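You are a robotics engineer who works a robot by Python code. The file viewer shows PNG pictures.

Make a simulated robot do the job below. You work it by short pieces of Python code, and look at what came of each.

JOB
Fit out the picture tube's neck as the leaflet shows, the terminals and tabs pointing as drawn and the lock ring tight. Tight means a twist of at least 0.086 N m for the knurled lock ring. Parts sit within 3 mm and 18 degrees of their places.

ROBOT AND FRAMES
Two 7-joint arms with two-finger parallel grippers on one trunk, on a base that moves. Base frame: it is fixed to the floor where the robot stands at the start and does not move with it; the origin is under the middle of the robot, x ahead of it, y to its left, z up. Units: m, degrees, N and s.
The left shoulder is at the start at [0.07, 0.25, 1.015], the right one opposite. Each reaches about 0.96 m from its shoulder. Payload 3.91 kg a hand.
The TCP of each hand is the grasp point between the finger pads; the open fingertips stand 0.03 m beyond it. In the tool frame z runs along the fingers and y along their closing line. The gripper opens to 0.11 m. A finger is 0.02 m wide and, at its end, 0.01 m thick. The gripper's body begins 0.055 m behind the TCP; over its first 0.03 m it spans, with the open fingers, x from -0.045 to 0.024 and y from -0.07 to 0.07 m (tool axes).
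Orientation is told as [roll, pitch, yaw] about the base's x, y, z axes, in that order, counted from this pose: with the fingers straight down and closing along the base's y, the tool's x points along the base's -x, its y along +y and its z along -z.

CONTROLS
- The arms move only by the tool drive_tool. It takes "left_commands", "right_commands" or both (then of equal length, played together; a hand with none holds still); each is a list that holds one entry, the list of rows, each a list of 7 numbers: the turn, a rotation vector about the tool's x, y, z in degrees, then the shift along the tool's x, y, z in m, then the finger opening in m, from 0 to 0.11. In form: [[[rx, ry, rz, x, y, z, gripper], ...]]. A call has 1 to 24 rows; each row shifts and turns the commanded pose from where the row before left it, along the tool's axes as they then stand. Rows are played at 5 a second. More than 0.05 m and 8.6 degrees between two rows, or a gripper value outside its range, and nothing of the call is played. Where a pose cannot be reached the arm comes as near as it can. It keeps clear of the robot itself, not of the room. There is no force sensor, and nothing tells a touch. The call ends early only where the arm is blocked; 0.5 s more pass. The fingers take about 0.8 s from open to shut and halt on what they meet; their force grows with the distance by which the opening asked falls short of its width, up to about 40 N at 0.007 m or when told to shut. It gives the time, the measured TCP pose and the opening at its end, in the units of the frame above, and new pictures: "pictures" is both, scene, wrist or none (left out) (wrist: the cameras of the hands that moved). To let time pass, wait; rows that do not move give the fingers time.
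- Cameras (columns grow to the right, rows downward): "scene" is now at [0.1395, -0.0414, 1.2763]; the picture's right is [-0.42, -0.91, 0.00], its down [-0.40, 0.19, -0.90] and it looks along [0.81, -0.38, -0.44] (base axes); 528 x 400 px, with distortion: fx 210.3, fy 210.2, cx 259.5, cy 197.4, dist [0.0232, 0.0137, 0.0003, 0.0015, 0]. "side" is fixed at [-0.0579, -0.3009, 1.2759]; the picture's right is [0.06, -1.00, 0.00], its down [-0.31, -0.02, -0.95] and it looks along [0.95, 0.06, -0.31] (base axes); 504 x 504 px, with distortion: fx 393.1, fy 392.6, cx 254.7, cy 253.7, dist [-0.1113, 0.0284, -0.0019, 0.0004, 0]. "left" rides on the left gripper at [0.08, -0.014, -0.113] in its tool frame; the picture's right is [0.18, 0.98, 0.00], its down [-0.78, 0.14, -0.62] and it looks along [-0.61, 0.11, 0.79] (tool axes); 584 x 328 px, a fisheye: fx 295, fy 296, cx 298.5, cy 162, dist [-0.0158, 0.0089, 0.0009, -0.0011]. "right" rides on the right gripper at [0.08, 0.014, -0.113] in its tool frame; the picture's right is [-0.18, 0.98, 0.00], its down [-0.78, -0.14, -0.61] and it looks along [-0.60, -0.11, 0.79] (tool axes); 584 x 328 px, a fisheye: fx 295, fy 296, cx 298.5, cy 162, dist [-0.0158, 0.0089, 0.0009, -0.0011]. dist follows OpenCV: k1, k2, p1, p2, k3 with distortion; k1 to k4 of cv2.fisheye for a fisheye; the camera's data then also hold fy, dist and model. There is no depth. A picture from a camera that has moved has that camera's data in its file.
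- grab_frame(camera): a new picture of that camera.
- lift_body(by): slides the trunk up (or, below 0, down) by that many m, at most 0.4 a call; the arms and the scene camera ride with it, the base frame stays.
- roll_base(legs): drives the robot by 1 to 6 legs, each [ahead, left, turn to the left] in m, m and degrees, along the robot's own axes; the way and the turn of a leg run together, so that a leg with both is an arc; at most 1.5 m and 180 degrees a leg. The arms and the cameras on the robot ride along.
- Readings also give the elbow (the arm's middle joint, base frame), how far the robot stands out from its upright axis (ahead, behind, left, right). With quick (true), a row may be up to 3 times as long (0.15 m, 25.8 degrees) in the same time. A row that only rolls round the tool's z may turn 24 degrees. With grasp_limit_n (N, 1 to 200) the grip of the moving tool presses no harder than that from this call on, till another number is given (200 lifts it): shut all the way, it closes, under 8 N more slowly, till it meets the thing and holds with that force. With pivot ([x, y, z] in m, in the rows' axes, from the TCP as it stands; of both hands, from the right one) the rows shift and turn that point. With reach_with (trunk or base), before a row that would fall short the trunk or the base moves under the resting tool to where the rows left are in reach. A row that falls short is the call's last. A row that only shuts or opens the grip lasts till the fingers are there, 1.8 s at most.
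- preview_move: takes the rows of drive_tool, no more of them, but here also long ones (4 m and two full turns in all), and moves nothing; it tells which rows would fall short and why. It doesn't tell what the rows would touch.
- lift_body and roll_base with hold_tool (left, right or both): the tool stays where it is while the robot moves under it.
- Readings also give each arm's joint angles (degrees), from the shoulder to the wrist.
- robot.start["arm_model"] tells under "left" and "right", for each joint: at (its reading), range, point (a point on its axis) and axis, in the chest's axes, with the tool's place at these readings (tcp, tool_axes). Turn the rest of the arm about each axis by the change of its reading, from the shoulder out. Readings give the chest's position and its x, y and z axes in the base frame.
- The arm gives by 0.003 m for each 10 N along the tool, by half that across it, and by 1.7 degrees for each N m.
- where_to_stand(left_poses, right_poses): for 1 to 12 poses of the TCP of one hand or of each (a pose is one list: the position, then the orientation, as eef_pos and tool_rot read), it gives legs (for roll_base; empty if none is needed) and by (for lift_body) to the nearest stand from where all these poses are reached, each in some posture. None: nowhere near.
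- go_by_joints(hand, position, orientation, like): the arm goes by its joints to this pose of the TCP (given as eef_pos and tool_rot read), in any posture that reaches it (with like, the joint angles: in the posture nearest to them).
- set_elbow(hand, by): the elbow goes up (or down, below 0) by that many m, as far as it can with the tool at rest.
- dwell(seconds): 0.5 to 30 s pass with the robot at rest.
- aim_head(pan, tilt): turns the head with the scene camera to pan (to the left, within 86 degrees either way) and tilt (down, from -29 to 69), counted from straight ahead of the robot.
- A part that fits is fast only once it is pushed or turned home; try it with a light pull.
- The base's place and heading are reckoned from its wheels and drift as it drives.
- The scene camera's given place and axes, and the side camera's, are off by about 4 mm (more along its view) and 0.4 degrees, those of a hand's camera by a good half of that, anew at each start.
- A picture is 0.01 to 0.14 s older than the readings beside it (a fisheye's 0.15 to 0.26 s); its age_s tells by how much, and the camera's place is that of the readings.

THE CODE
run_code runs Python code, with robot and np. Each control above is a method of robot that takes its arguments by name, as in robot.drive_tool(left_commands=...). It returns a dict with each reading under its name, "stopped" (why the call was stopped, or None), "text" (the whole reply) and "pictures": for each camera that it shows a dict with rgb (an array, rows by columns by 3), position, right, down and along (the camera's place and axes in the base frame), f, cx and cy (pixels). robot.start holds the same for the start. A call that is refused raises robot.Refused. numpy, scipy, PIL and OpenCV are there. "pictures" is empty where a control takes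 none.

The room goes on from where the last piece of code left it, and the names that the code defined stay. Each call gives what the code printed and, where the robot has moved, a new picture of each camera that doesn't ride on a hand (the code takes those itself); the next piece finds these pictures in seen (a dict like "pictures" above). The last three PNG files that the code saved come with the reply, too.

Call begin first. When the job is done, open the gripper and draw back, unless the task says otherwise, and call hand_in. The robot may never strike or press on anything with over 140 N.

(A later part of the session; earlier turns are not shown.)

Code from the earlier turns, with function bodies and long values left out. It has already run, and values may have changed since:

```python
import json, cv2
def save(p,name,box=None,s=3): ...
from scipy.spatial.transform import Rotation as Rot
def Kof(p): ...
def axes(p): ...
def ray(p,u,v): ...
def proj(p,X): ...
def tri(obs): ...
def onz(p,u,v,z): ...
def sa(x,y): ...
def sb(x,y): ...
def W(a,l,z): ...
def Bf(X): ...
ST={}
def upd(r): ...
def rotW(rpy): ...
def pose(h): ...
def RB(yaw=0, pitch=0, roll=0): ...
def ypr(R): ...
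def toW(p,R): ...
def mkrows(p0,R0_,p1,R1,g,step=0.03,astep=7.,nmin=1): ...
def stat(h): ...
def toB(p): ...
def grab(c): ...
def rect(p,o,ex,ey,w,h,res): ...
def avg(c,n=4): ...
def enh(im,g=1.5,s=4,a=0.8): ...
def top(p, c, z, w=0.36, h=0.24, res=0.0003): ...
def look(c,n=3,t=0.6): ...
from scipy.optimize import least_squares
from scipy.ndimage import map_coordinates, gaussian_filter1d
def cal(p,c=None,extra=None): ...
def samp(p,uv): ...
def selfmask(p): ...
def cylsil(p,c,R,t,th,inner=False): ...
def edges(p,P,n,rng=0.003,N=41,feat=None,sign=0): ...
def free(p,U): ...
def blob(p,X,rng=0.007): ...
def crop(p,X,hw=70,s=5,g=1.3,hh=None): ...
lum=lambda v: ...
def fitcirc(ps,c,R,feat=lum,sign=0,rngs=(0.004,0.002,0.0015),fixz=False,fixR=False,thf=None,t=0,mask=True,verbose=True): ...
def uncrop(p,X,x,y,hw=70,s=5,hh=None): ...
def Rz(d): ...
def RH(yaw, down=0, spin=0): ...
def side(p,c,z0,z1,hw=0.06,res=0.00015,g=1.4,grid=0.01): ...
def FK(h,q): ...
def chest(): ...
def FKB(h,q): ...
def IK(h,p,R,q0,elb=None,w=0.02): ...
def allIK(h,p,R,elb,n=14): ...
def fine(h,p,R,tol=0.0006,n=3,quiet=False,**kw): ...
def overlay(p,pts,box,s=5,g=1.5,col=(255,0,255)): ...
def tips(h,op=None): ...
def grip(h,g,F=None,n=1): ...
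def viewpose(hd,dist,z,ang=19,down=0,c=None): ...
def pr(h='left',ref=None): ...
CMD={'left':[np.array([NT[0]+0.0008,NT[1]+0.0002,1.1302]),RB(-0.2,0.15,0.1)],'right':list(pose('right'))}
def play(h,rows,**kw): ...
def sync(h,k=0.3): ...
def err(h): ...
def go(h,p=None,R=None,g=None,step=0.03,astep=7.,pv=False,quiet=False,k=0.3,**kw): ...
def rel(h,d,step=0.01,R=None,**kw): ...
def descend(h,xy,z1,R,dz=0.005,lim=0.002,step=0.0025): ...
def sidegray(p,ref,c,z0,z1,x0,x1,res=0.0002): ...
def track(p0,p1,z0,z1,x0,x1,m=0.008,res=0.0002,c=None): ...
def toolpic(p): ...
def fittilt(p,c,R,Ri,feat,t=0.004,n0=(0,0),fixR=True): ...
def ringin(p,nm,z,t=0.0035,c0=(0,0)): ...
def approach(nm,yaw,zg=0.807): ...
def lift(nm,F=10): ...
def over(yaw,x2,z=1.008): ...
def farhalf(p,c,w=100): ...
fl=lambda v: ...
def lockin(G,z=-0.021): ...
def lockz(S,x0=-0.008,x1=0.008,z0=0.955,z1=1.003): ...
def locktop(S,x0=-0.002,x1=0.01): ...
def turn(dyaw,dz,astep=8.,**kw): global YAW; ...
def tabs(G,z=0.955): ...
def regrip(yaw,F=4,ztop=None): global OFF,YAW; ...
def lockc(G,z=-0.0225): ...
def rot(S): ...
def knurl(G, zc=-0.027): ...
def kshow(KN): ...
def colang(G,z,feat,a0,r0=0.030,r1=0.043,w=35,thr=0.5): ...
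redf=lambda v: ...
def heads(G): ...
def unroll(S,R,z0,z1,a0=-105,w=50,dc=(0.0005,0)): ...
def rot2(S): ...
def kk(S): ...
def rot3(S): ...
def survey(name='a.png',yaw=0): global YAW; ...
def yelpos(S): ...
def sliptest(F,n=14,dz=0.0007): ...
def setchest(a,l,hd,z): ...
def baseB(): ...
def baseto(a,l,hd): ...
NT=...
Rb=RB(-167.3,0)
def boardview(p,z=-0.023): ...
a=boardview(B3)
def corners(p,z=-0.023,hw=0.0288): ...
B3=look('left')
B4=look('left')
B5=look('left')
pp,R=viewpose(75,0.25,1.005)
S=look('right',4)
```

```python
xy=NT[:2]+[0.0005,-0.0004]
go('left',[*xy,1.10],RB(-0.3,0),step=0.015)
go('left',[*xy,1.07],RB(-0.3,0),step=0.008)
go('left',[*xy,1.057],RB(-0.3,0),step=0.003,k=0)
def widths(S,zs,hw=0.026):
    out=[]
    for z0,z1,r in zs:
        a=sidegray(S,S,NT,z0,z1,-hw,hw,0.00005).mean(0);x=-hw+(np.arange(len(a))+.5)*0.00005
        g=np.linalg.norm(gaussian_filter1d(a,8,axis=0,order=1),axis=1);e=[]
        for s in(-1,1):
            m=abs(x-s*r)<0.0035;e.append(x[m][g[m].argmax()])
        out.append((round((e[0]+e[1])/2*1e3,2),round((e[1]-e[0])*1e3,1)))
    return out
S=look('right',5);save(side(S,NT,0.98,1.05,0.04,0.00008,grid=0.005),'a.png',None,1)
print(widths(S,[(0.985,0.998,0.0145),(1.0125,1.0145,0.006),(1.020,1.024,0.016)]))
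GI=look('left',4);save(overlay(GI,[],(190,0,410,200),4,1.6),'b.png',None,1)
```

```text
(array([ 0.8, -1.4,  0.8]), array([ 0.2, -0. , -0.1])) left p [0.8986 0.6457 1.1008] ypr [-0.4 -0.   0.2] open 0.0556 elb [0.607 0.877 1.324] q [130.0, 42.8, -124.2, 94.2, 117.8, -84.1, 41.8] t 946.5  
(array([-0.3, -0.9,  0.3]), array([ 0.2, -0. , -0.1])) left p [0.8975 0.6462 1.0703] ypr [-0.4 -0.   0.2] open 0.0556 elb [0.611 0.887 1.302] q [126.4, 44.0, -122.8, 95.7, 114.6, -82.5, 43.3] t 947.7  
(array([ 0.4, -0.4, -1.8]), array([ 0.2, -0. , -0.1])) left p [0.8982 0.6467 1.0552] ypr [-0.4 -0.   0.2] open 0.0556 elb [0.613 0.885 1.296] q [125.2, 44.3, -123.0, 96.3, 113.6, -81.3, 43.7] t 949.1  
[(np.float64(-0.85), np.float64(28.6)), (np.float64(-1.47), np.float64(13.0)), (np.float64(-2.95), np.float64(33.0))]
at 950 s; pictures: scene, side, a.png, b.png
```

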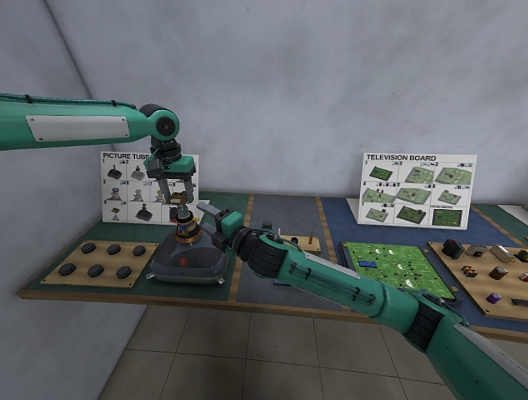

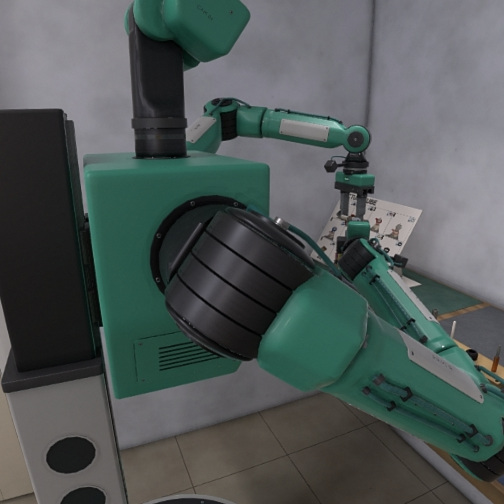

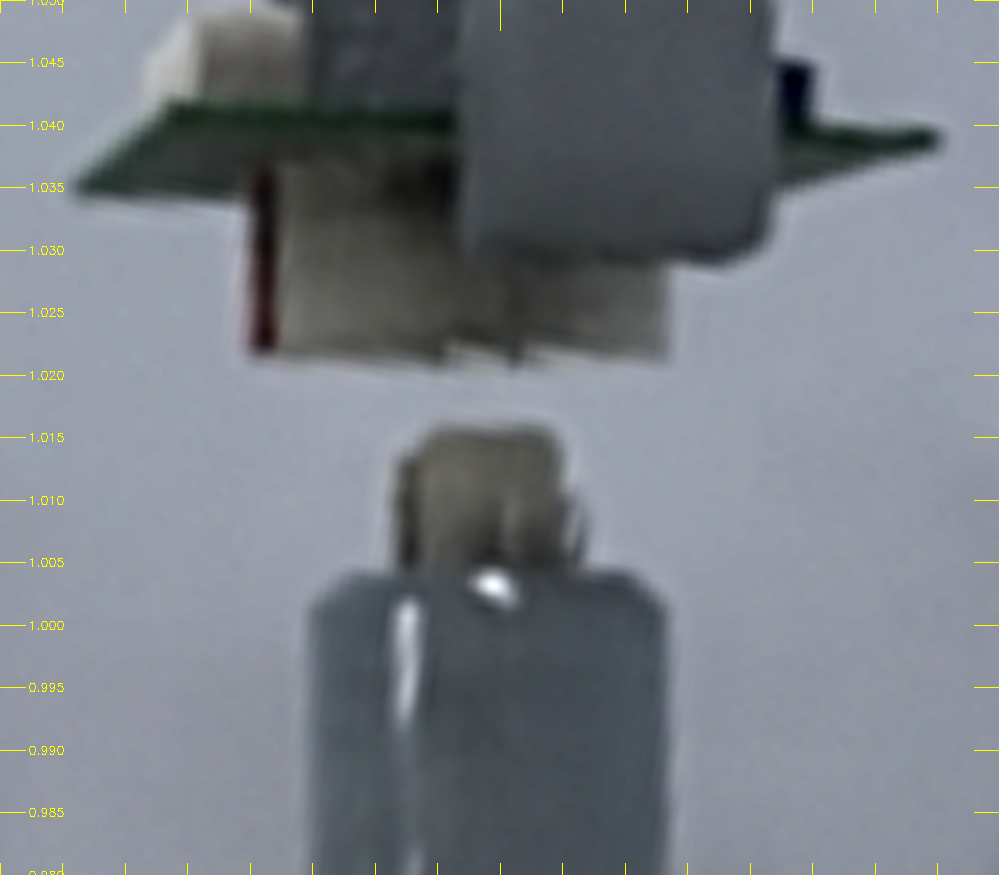

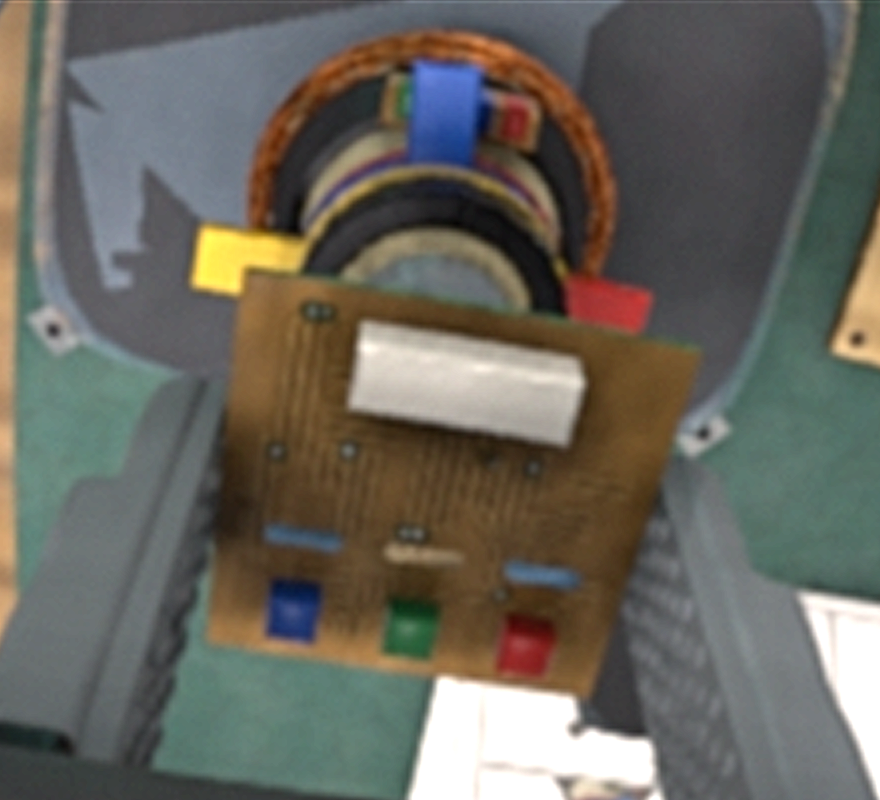

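```python
S75=S
def arc(hds,dist=0.25,z=1.005):
    for hd in hds:
        pp,R=viewpose(hd,dist,z);go('right',pp,R,step=0.015,astep=5,quiet=True)
        if ST['bad']: break
    stat('right')
arc([60,45,30,20])
S20=look('right',5);save(side(S20,NT,0.98,1.05,0.04,0.00008,grid=0.005),'a.png',None,1)
print(widths(S20,[(0.985,0.998,0.0145),(1.0125,1.0145,0.006),(1.023,1.026,0.016)]))
GI2=look('left',4)
```

```text
right p [0.7733 0.6452 1.0198] ypr [ 91.2  -0.3 -90.2] open 0.0612 elb [0.696 0.288 0.998] q [67.6, -22.0, -93.5, 89.8, -23.0, -109.2, -5.5] t 956.5  
[(np.float64(1.6), np.float64(28.8)), (np.float64(1.48), np.float64(11.3)), (np.float64(0.35), np.float64(32.2))]
at 958 s; pictures: scene, side, a.png
```

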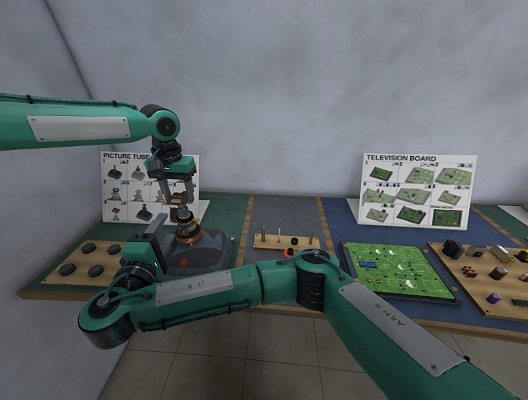

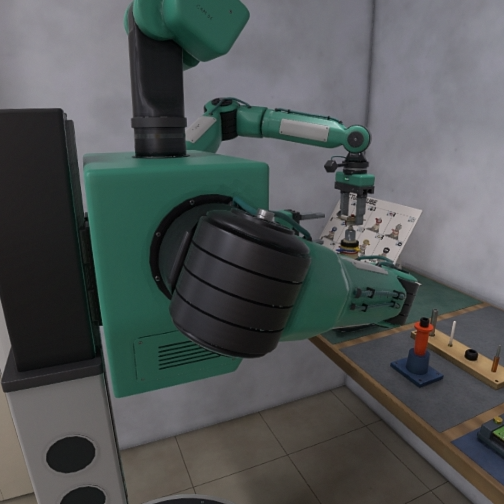

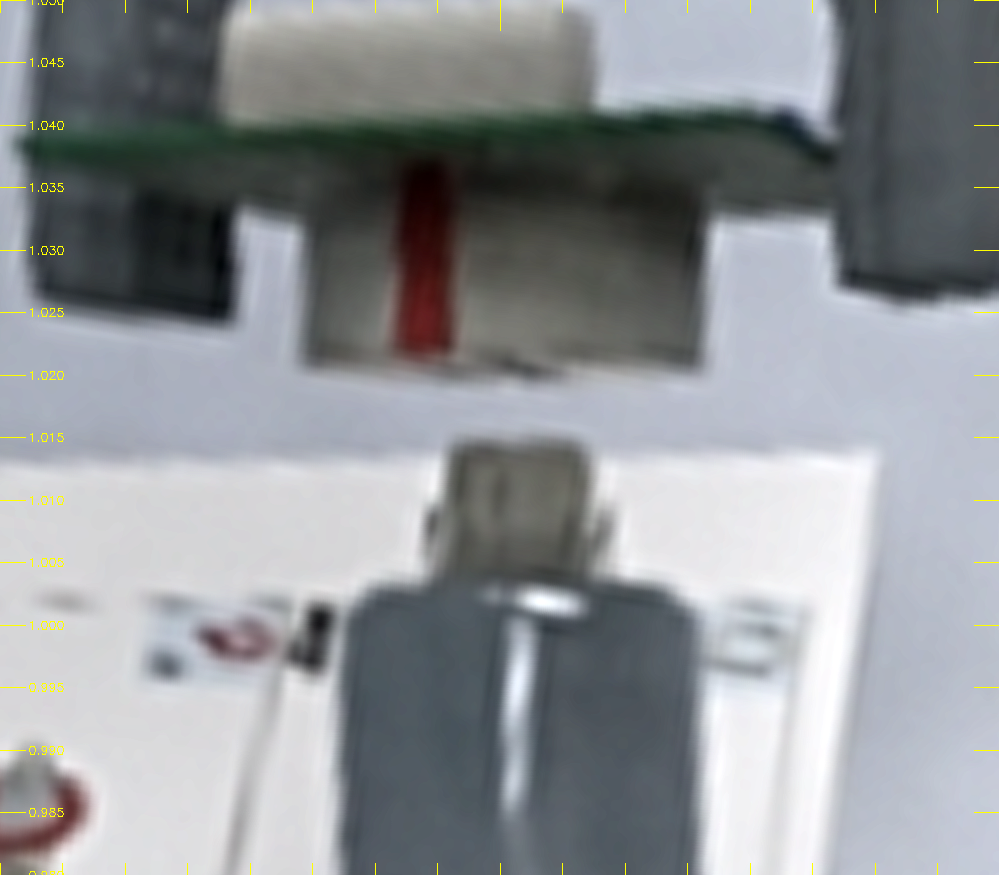

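```python
arc([30,45,60,75])
S=look('right',4);GI3=avg('left',3)
def sockoff(S):
    (c,w),=widths(S,[(0.985,0.998,0.0145)])
    a=sidegray(S,S,NT,1.0,1.04,0.004,0.011,0.0001).mean(2).mean(1);zz=1.04-(np.arange(len(a))+.5)*0.0001
    return c,a,zz
def redtrack(S0,S1): # socket's red mark and left edge
    n=track(S0,S1,0.985,1.0,-0.019,0.019,0.002)[0];f=track(S0,S1,1.0225,1.043,-0.036,-0.012,0.022)[0];return (f-[n[0],0]).round(2)
def ltrack(G0,G1,dz):
    # shift of the lock ring and sleeve in the tool frame (mm), the hand having moved dz (m)
    z0=0.9715-1.0585
    a=top(toolpic(G0),(-0.027,0),z0,0.05,0.024,0.0002).astype(np.float32);b=top(toolpic(G1),(-0.027,0),z0-dz,0.062,0.036,0.0002).astype(np.float32)
    a=a[:100];s=cv2.matchTemplate(b,top(toolpic(G0),(-0.029,0),z0,0.05,0.020,0.0002).astype(np.float32),cv2.TM_CCOEFF_NORMED);i,j=np.unravel_index(s.argmax(),s.shape)
    return np.array([-(i-50)*0.2,-(j-30)*0.2]),round(float(s.max()),2)
print('unchanged?',ltrack(GI,GI3,0),widths(S,[(0.985,0.998,0.0145),(1.023,1.026,0.016)]))
SI=S
xy=xy+[0.0013,-0.0008]
go('left',[*xy,1.054],RB(-0.3,0),step=0.002,k=0)
S=look('right',4);G=avg('left',3);d=redtrack(SI,S);print('side shift',d,'left shift',ltrack(GI,G,d[1]*1e-3))
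save(side(S,NT,0.98,1.05,0.04,0.00008,grid=0.005),'a.png',None,1)
```

```text
right p [0.83   0.543  1.0185] ypr [146.1  -0.1 -90. ] open 0.0612 elb [0.729 0.014 1.044] q [76.8, 17.6, -94.7, 112.1, -19.3, -38.5, 5.2] t 962.6  
unchanged? (array([0., 0.]), 1.0) [(np.float64(-0.12), np.float64(28.5)), (np.float64(-2.32), np.float64(33.4))]
(array([-1.1, -0.5,  0.6]), array([ 0.2, -0. , -0.1])) left p [0.898  0.6458 1.0546] ypr [-0.4 -0.   0.2] open 0.0556 elb [0.618 0.886 1.298] q [124.8, 44.3, -123.1, 96.5, 113.3, -80.8, 43.9] t 963.9  
side shift [ 1.09 -2.64] left shift (array([-0.8,  1.2]), 0.98)
at 965 s; pictures: scene, side, a.png
```

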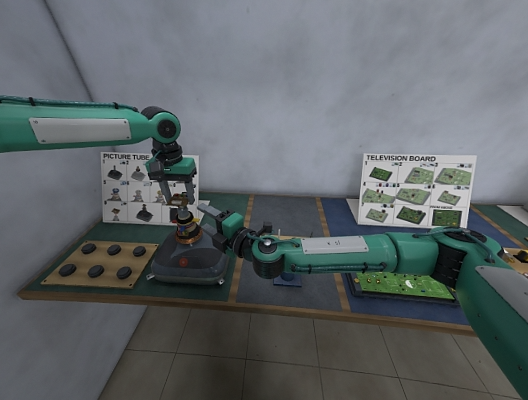

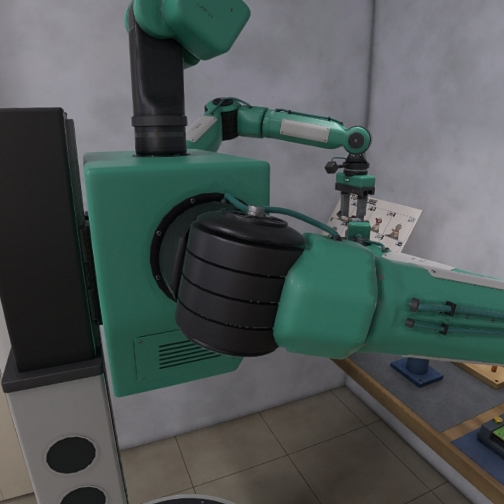

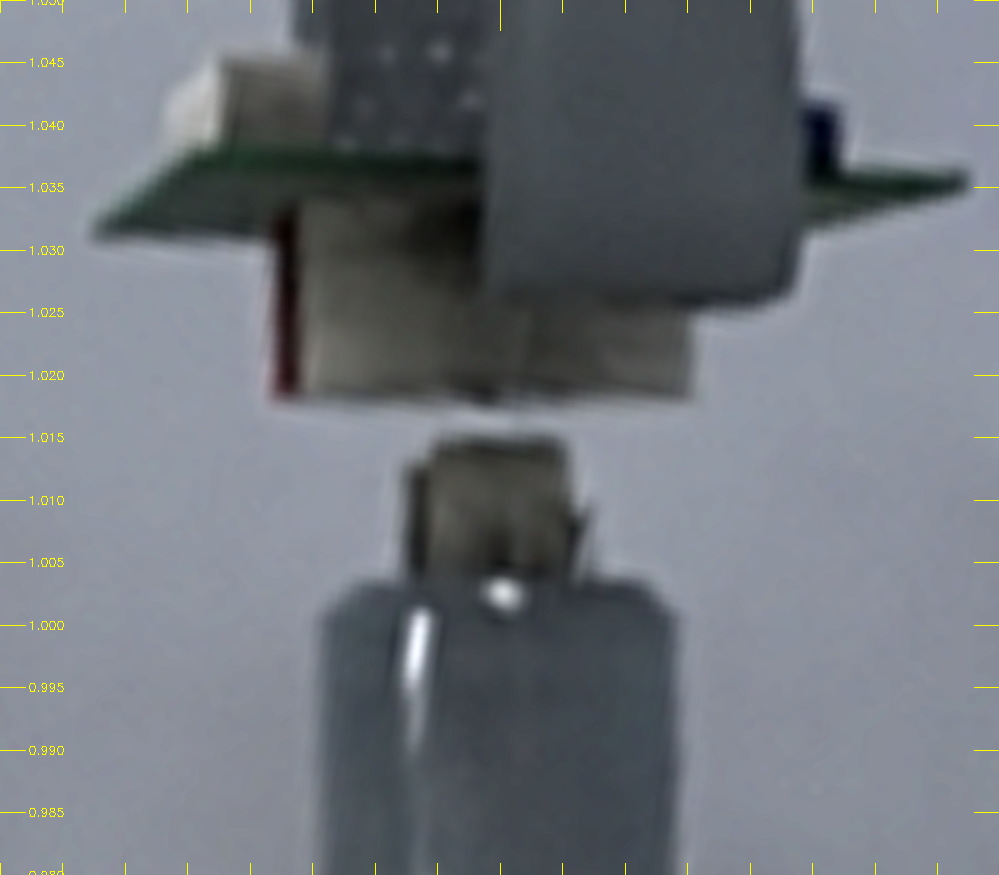

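```python
xy=xy+[0.0004,0.0003]
def edgetrack(S0,S1):
    n=track(S0,S1,0.985,0.998,-0.019,0.019,0.002)[0];nz=track(S0,S1,0.965,0.982,-0.028,-0.012,0.002)[0]
    f=track(S0,S1,1.030,1.05,-0.037,-0.017,0.022)[0];return (f-[n[0],nz[1]]).round(2)
def push(z1,dz=0.001,lim=2.5):
    global S,G
    while CMD['left'][0][2]>z1+1e-6:
        z=max(z1,CMD['left'][0][2]-dz);go('left',[*xy,z],RB(-0.3,0),step=0.001,k=0,quiet=True);S=look('right',2,0.5);G=avg('left',2)
        d=edgetrack(SI,S);lag=d[1]-(z-1.057)*1e3
        print('%.4f'%z,err('left'),'side',d,'lag %.1f'%lag,'left',ltrack(GI,G,d[1]*1e-3),ST['left_opening'])
        if lag>lim: break
push(1.044)
save(side(S,NT,0.98,1.05,0.04,0.00008,grid=0.005),'a.png',None,1)
```

```text
1.0530 (array([-0.7,  0.1, -0. ]), array([ 0.2, -0. , -0.1])) side [ 1.13 -3.96] lag 0.0 left (array([-1. ,  0.4]), 0.99) 0.0556
1.0520 (array([ 0.8, -0.1, -1. ]), array([ 0.2, -0. , -0.1])) side [ 1.88 -4.92] lag 0.1 left (array([-1.6,  0.4]), 0.99) 0.0556
1.0510 (array([-0.3,  1. , -0.4]), array([ 0.2, -0. , -0.1])) side [ 2.2  -6.25] lag -0.3 left (array([-1.8,  0.6]), 0.98) 0.0556
1.0500 (array([-0.3,  1.1,  0.7]), array([ 0.2, -0. , -0.1])) side [ 2.22 -6.21] lag 0.8 left (array([-1.8,  0.4]), 0.98) 0.0556
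1.0490 (array([ 0.7, -0.3, -0.2]), array([ 0.2, -0. , -0.1])) side [ 2.5  -7.59] lag 0.4 left (array([-2. ,  0.6]), 0.98) 0.0556
1.0480 (array([ 0.8,  0.1, -0.5]), array([ 0.2,  0.1, -0.1])) side [ 2.57 -8.89] lag 0.1 left (array([-2. ,  0.6]), 0.98) 0.0556
1.0470 (array([ 0.1,  0.7, -0.5]), array([ 0.2, -0. , -0.1])) side [  1.69 -10.25] lag -0.3 left (array([-1.4,  0. ]), 0.98) 0.0556
1.0460 (array([ 0.9,  0.7, -2. ]), array([ 0.1, -0. , -0.1])) side [  1.9  -11.49] lag -0.5 left (array([-1.6,  0. ]), 0.98) 0.0556
1.0450 (array([ 1.1,  0.6, -1.3]), array([ 0.1, -0. , -0.1])) side [  2.1  -11.78] lag 0.2 left (array([-1.8,  0.2]), 0.98) 0.0556
1.0440 (array([ 0.9, -0.7, -1.2]), array([ 0.1, -0. , -0.1])) side [  2.38 -13.09] lag -0.1 left (array([-2. ,  0.4]), 0.97) 0.0556
at 974 s; pictures: scene, side, a.png
```

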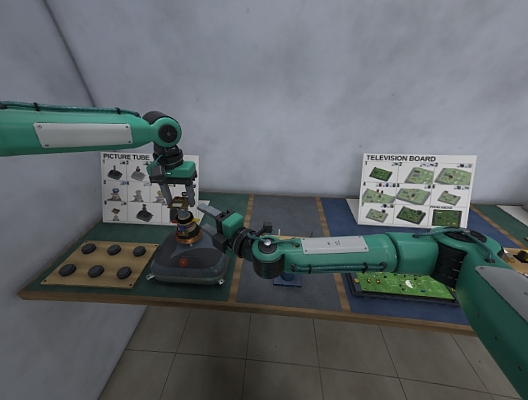

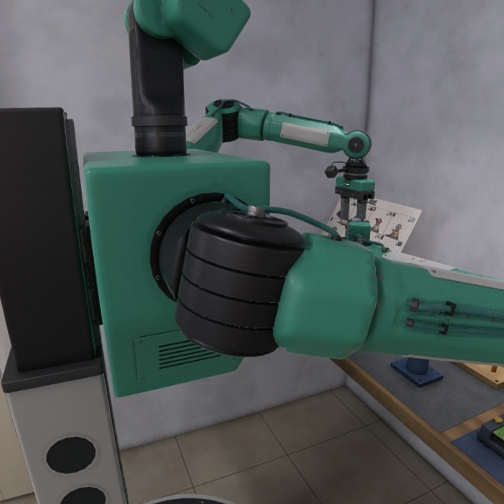

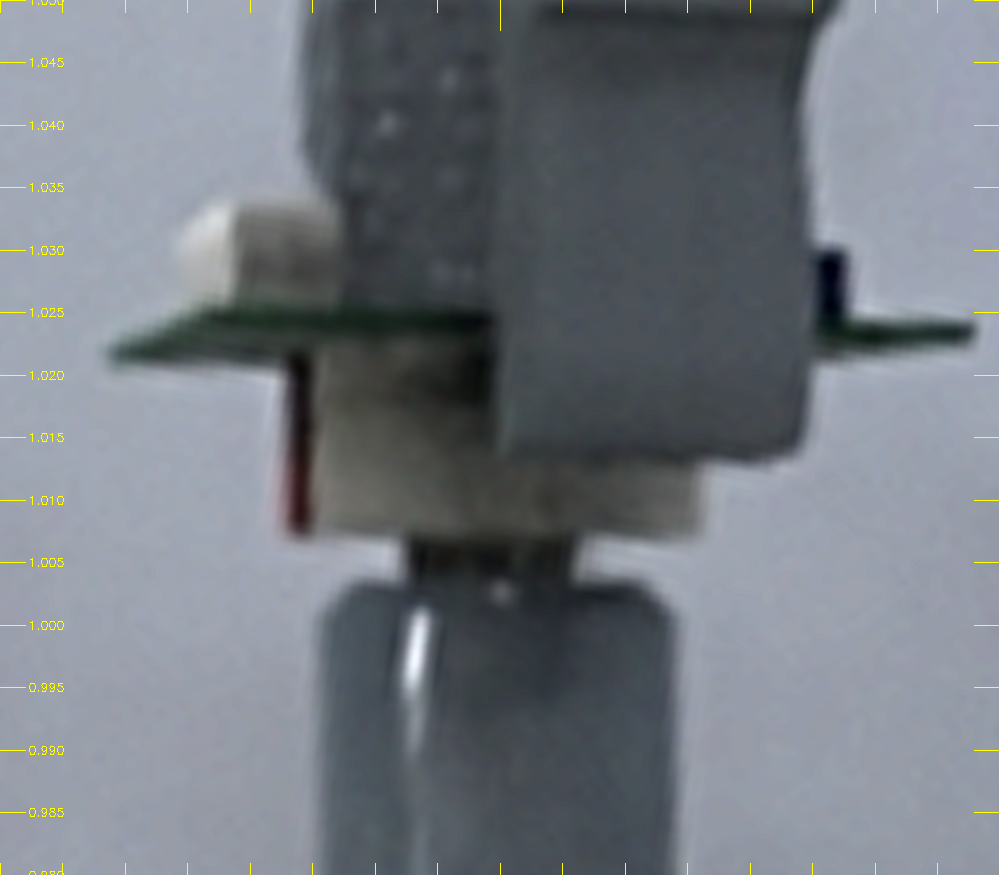

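```python
xy=xy+[-0.0005,-0.0002]
push(1.034,lim=4.0)
save(side(S,NT,0.98,1.05,0.04,0.00008,grid=0.005),'a.png',None,1);xb=corners(G)
```

```text
1.0430 (array([-0.5,  1.5, -1.9]), array([ 0.2, -0. , -0.1])) side [  1.68 -13.45] lag 0.5 left (array([-1.2,  0.4]), 0.97) 0.0556
1.0420 (array([-0.4, -1.1, -1.2]), array([ 0.2, -0. , -0.1])) side [  1.89 -14.61] lag 0.4 left (array([-1.4,  0.4]), 0.97) 0.0556
1.0410 (array([-0.3,  0.1, -1.4]), array([ 0.2, -0. , -0.1])) side [  1.43 -15.33] lag 0.7 left (array([-1. ,  0.6]), 0.97) 0.0556
1.0400 (array([0.2, 0.9, 0.4]), array([-0.1,  0.1,  0.1])) side [  1.82 -16.07] lag 0.9 left (array([-1.4,  0.6]), 0.97) 0.0556
1.0390 (array([0.2, 0.9, 1.4]), array([-0.1,  0. ,  0.1])) side [  1.74 -16.05] lag 1.9 left (array([-1.6,  0.6]), 0.97) 0.0556
1.0380 (array([0.2, 0.9, 2.4]), array([-0.1,  0. ,  0.1])) side [  1.75 -16.09] lag 2.9 left (array([-1.6,  0.6]), 0.97) 0.0556
1.0370 (array([0.2, 0.9, 3.4]), array([-0.1,  0. ,  0.1])) side [  1.73 -16.07] lag 3.9 left (array([-1.6,  0.6]), 0.98) 0.0556
1.0360 (array([0.2, 0.9, 4.4]), array([-0.1, -0.1,  0.1])) side [  1.84 -16.14] lag 4.9 left (array([-1.6,  0.6]), 0.97) 0.0556
board mm [ -0.2   1.2 -23.2] deg [-0.7  0.3  0.3] res 0.22
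at 982 s; pictures: scene, side, a.png
```

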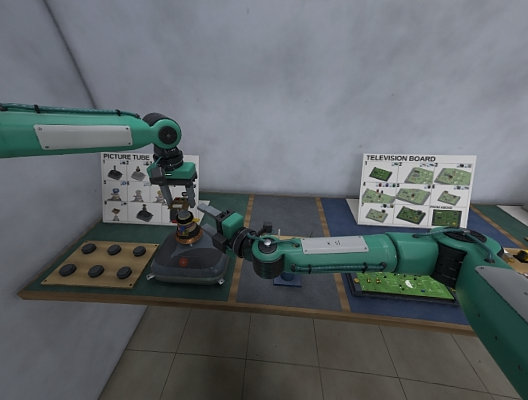

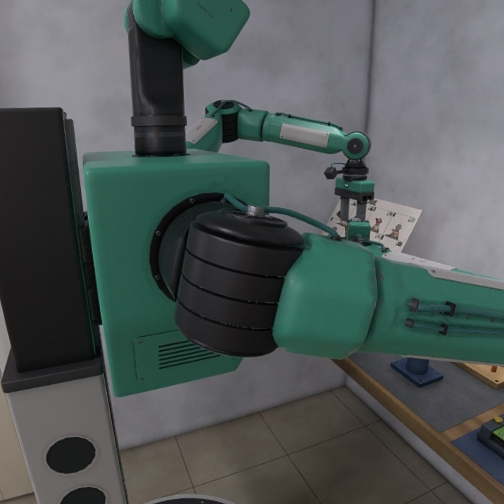

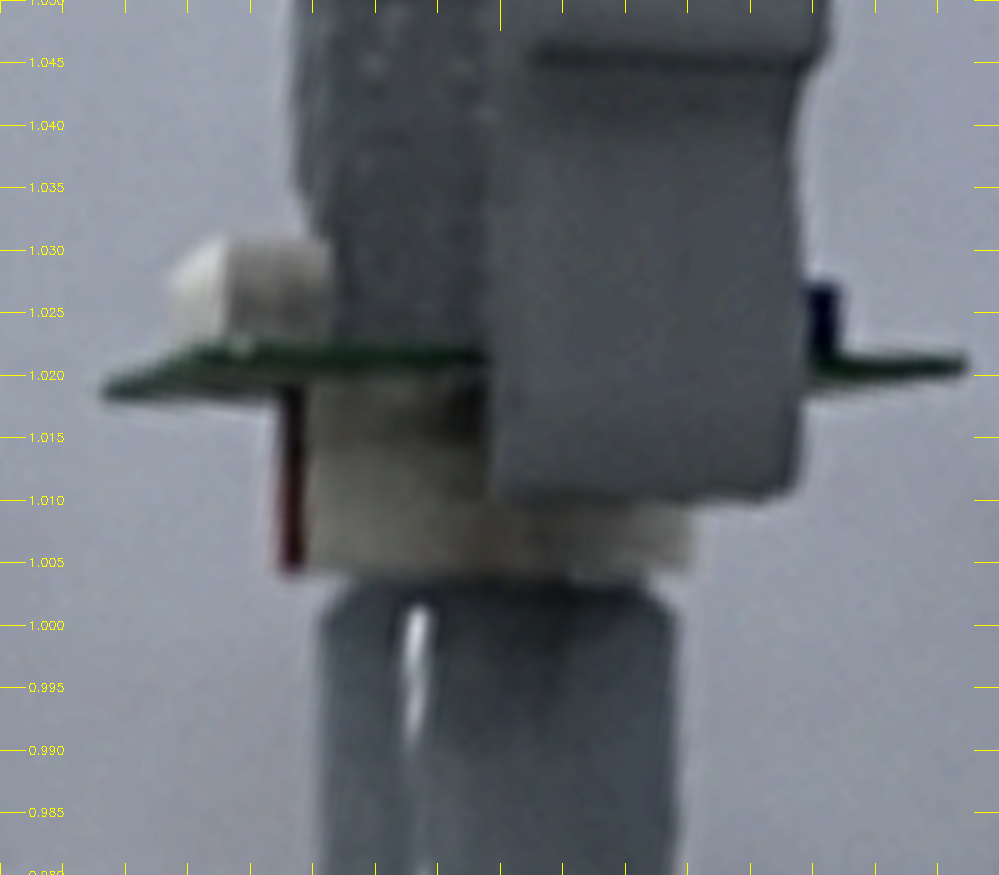

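```python
SH=S
for z in(1.038,1.040,1.041,1.0417,1.0424,1.043):
    go('left',[*xy,z],RB(-0.3,0),step=0.001,k=0,quiet=True);S=look('right',3,0.5);d=edgetrack(SI,S);print('%.4f'%z,err('left'),'side',d,'lag %.1f'%(d[1]-(z-1.057)*1e3))
    if d[1]>-15.3: break
save(side(S,NT,0.98,1.05,0.04,0.00008,grid=0.005),'a.png',None,1)
```

```text
1.0380 (array([0.2, 0.9, 2.4]), array([-0.1, -0.1,  0.1])) side [  1.82 -16.04] lag 3.0
1.0400 (array([0.2, 0.9, 0.4]), array([-0.1,  0. ,  0.1])) side [  1.75 -16.01] lag 1.0
1.0410 (array([ 0.2,  0.9, -0.6]), array([-0.1,  0.1,  0. ])) side [  1.72 -15.98] lag 0.0
1.0417 (array([ 0.2,  0.9, -1.3]), array([-0.1,  0.1,  0. ])) side [  1.77 -15.93] lag -0.6
1.0424 (array([ 0.2,  0.9, -2. ]), array([-0.2,  0.1,  0. ])) side [  1.7  -15.93] lag -1.3
1.0430 (array([ 0.2,  0.9, -2.6]), array([-0.2,  0.1, -0.1])) side [  1.75 -15.99] lag -2.0
at 987 s; pictures: scene, side, a.png
```

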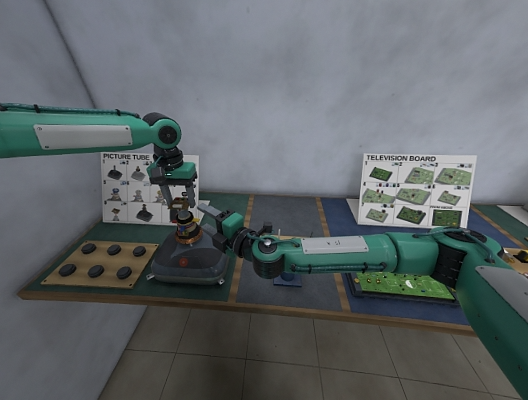

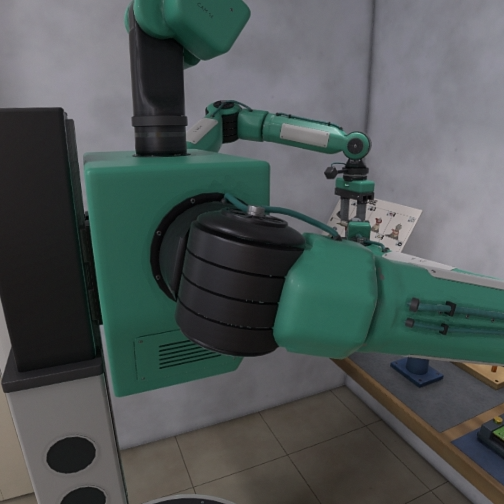

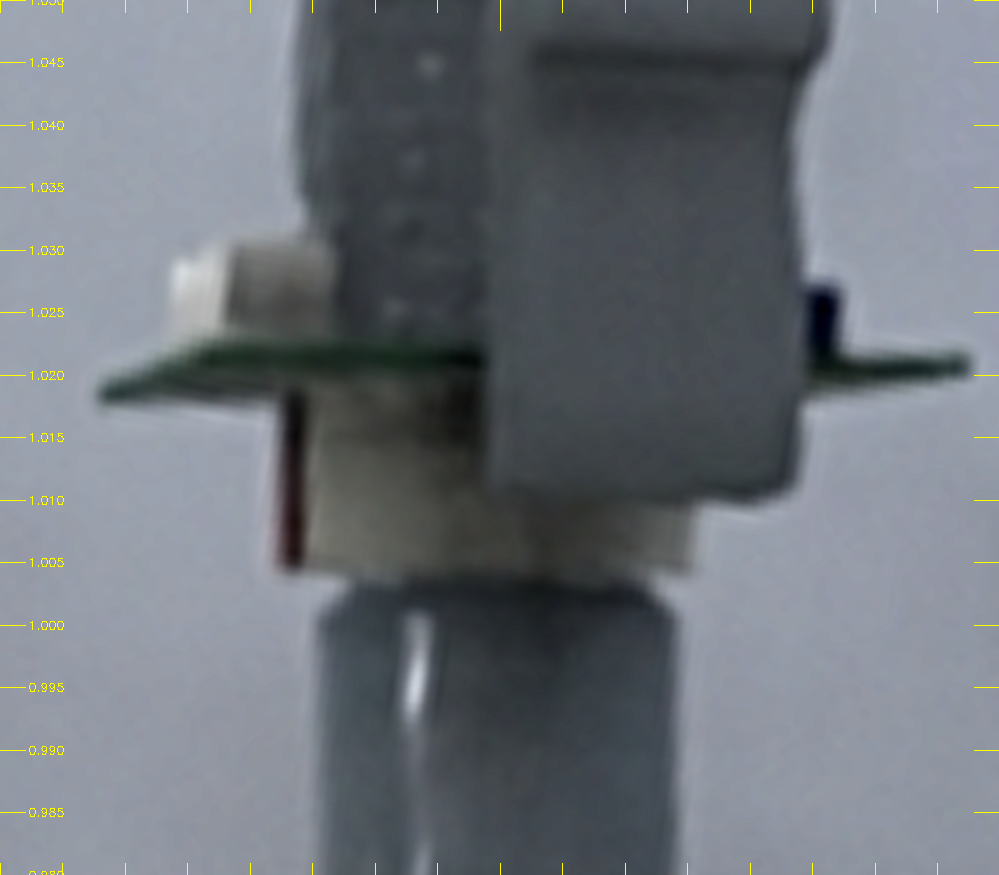

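```python
go('left',[*xy,1.040],RB(-0.3,0),step=0.001,k=0)
go('left',[*xy,1.038],RB(-0.3,0),step=0.001,k=0)
print(err('left'))
go('left',[*xy,1.040],RB(-0.3,0),step=0.001,k=0)
grip('left',0.085)
go('left',[*xy,1.11],RB(-0.3,0),step=0.01,k=0)
stat('left')
S=look('right')
G=look('left')
import inspect
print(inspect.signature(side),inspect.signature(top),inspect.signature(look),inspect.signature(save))
save(S['rgb'],'S.png',None,2)
save(G['rgb'],'G.png',None,2)
```

```text
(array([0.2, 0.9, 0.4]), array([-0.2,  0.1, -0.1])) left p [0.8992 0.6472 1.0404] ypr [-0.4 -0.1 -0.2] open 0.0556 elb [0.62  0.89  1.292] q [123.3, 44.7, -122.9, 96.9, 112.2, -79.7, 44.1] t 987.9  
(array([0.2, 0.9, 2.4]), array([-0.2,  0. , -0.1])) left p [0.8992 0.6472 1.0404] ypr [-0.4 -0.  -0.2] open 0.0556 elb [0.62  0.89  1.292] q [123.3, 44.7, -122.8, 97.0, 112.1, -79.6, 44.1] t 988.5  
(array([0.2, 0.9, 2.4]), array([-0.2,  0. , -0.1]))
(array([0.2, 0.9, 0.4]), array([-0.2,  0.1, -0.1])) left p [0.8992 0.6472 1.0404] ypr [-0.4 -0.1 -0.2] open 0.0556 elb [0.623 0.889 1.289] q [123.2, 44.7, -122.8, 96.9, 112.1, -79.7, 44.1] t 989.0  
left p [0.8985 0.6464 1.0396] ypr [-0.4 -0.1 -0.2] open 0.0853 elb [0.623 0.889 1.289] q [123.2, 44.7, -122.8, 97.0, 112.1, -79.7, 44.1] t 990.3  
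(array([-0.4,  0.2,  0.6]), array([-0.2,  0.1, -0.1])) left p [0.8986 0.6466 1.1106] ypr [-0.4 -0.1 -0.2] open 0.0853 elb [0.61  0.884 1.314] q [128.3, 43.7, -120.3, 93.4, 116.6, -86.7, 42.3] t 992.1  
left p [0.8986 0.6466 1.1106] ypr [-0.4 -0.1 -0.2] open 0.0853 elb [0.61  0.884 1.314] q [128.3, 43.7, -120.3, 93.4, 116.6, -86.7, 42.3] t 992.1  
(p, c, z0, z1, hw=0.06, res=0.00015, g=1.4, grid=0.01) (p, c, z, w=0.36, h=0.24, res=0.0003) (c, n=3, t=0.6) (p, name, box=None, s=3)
at 993 s; pictures: scene, side, S.png, G.png
```

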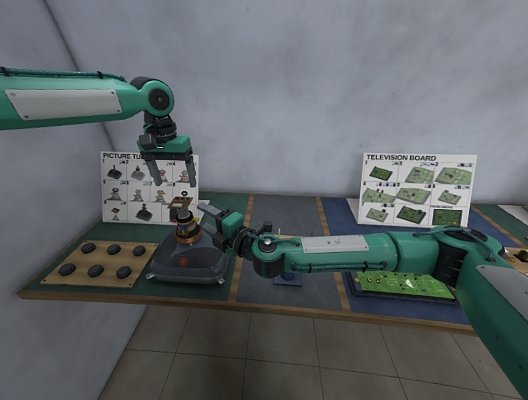

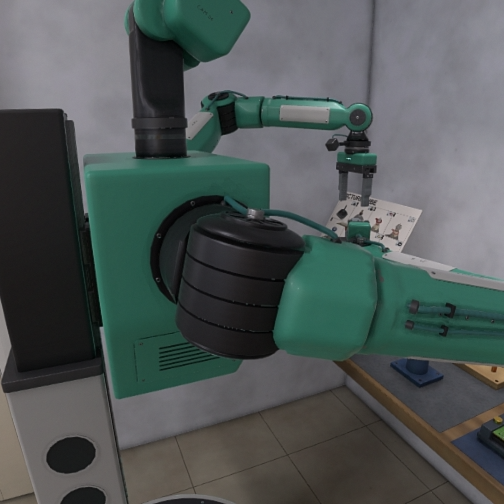

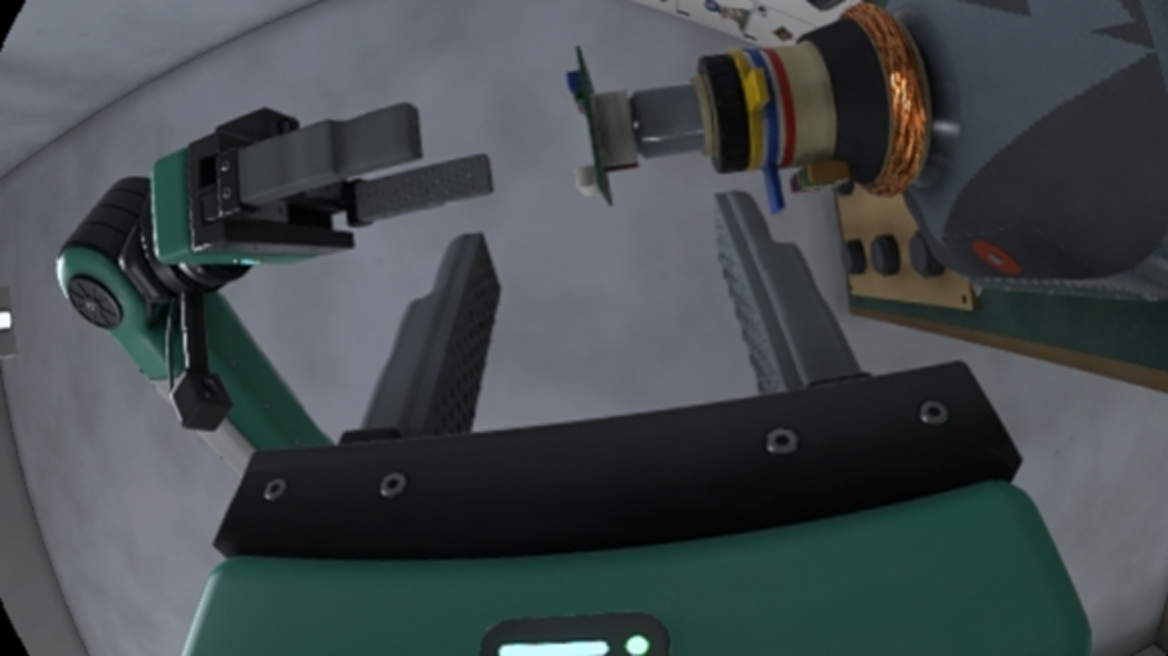

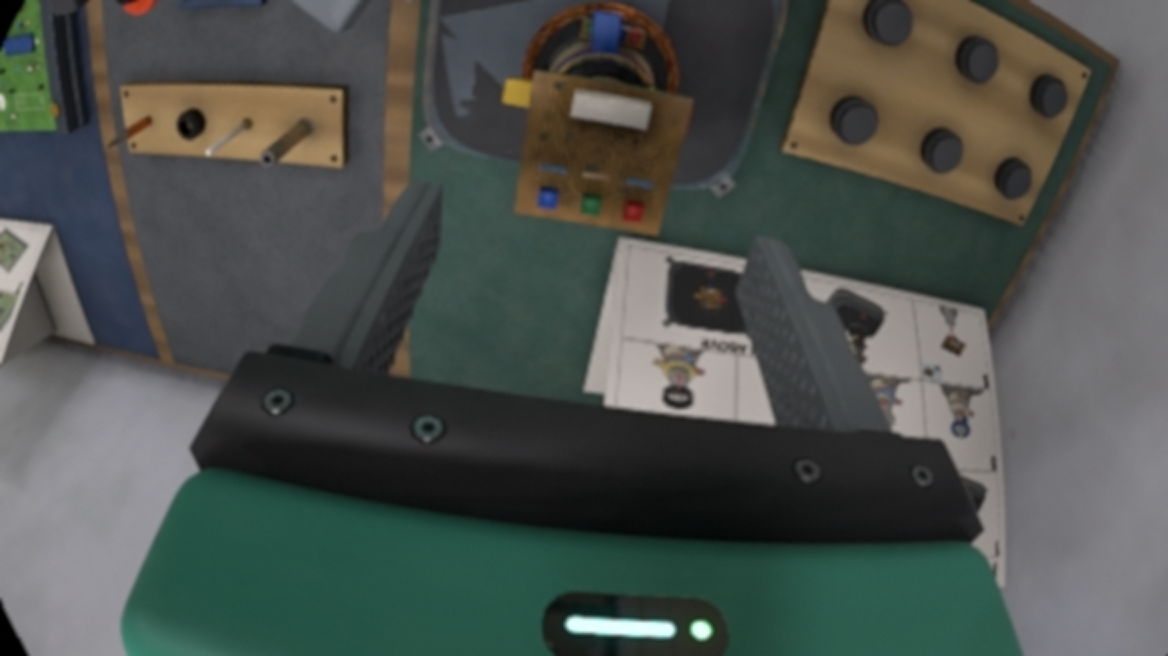

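```python
a=side(S,NT,0.90,1.06,0.06,0.0002)
print(type(a))
try:
    print(edgetrack(SI,S))
except Exception as e: print(e)
from PIL import Image
def sv(x,n):
    if isinstance(x,np.ndarray): Image.fromarray(np.clip(x,0,255).astype(np.uint8)).save(n)
    else: x.save(n)
sv(a,'side_f.png')
b=top(cal(G),NT,1.035,0.16,0.16,0.0002)
sv(b,'top_f.png')
```

```text
<class 'numpy.ndarray'>
[  1.63 -16.26]
at 993 s; pictures: side_f.png, top_f.png
```

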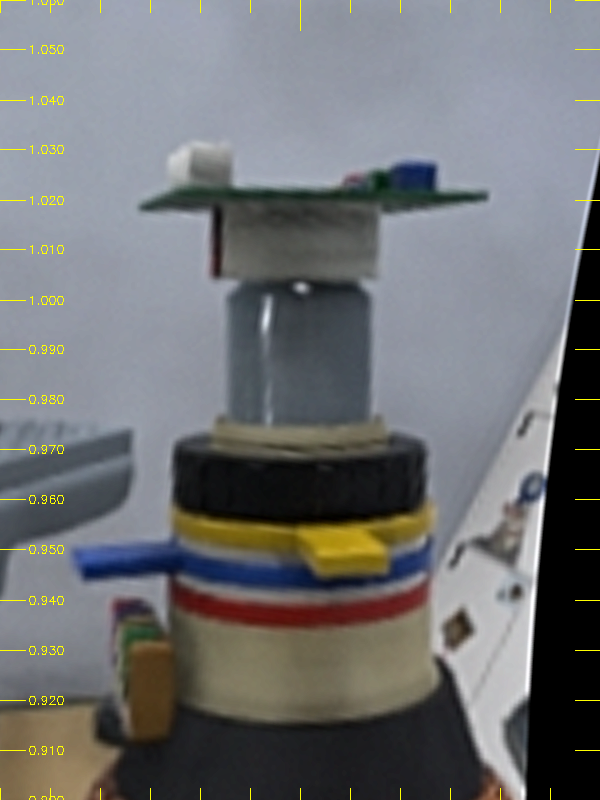

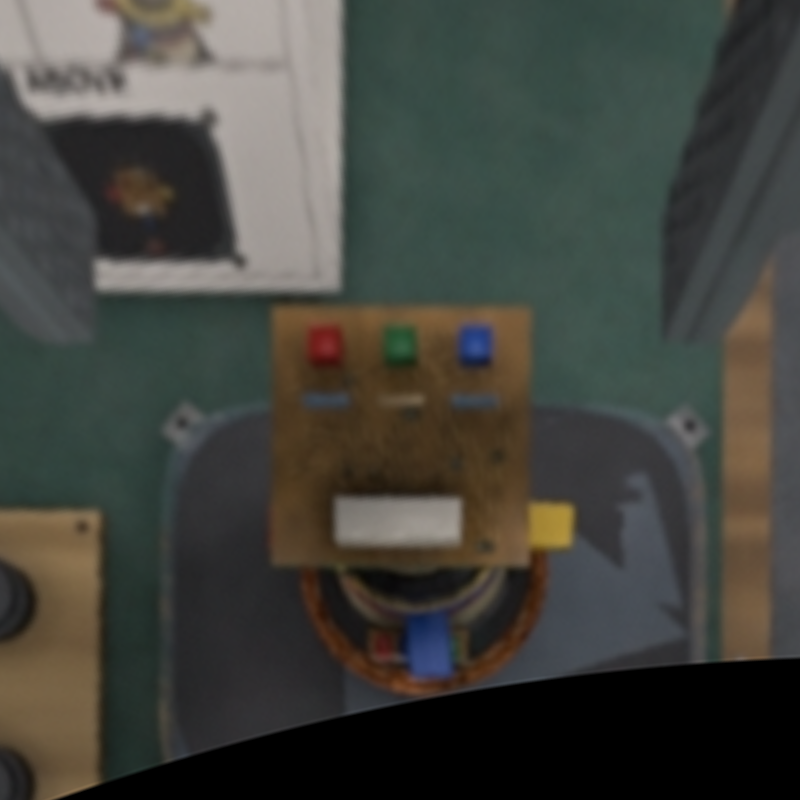

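```python
go('right',[0.80,0.46,1.05],RH(50,0,-90))
go('right',[0.80,0.28,1.12],RH(40,0,-90),g=0.11)
go('left',[0.88,0.64,1.18],RB(0,0),g=0.11)
G=look('left')
b=top(cal(G),NT,0.95,0.30,0.30,0.0004)
sv(b,'top_f.png')
save(G['rgb'],'G.png',None,2)
Sc=look('scene')
save(Sc['rgb'],'sc.png',(80,130,280,300),5)
stat('left');stat('right')
```

```text
(array([ 1.2,  0.5, -1. ]), array([-0.2,  0.1, -0. ])) right p [0.8012 0.4605 1.049 ] ypr [140.   -0.1 -89.8] open 0.0612 elb [ 0.708 -0.059  1.072] q [80.3, 28.5, -94.6, 126.9, -14.3, -48.1, 2.6] t 994.6  
(array([-0.6, -2. ,  1.4]), array([-0. , -0.1,  0.1])) right p [0.7994 0.278  1.1214] ypr [130.1  -0.1 -90.1] open 0.1099 elb [ 0.577 -0.206  1.135] q [90.6, 57.8, -93.1, 140.7, -4.3, -41.8, 2.9] t 997.2  
(array([ 1.2,  0.3, -0.8]), array([-0.2,  0.2,  0.1])) left p [0.8812 0.6403 1.1792] ypr [ 0.1 -0.2 -0.2] open 0.1102 elb [0.594 0.879 1.338] q [133.5, 42.8, -117.6, 91.4, 120.6, -93.6, 43.0] t 999.0  
left p [0.8805 0.6411 1.1804] ypr [ 0.1 -0.2 -0.2] open 0.1102 elb [0.593 0.878 1.341] q [133.5, 42.9, -117.6, 91.5, 120.6, -93.7, 43.0] t 1000.2  
right p [0.799  0.2783 1.1216] ypr [130.2  -0.  -90.2] open 0.1099 elb [ 0.577 -0.206  1.135] q [90.6, 57.8, -93.1, 140.7, -4.4, -41.9, 2.9] t 1000.2
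at 1000 s; pictures: scene, side, top_f.png, G.png, sc.png
```

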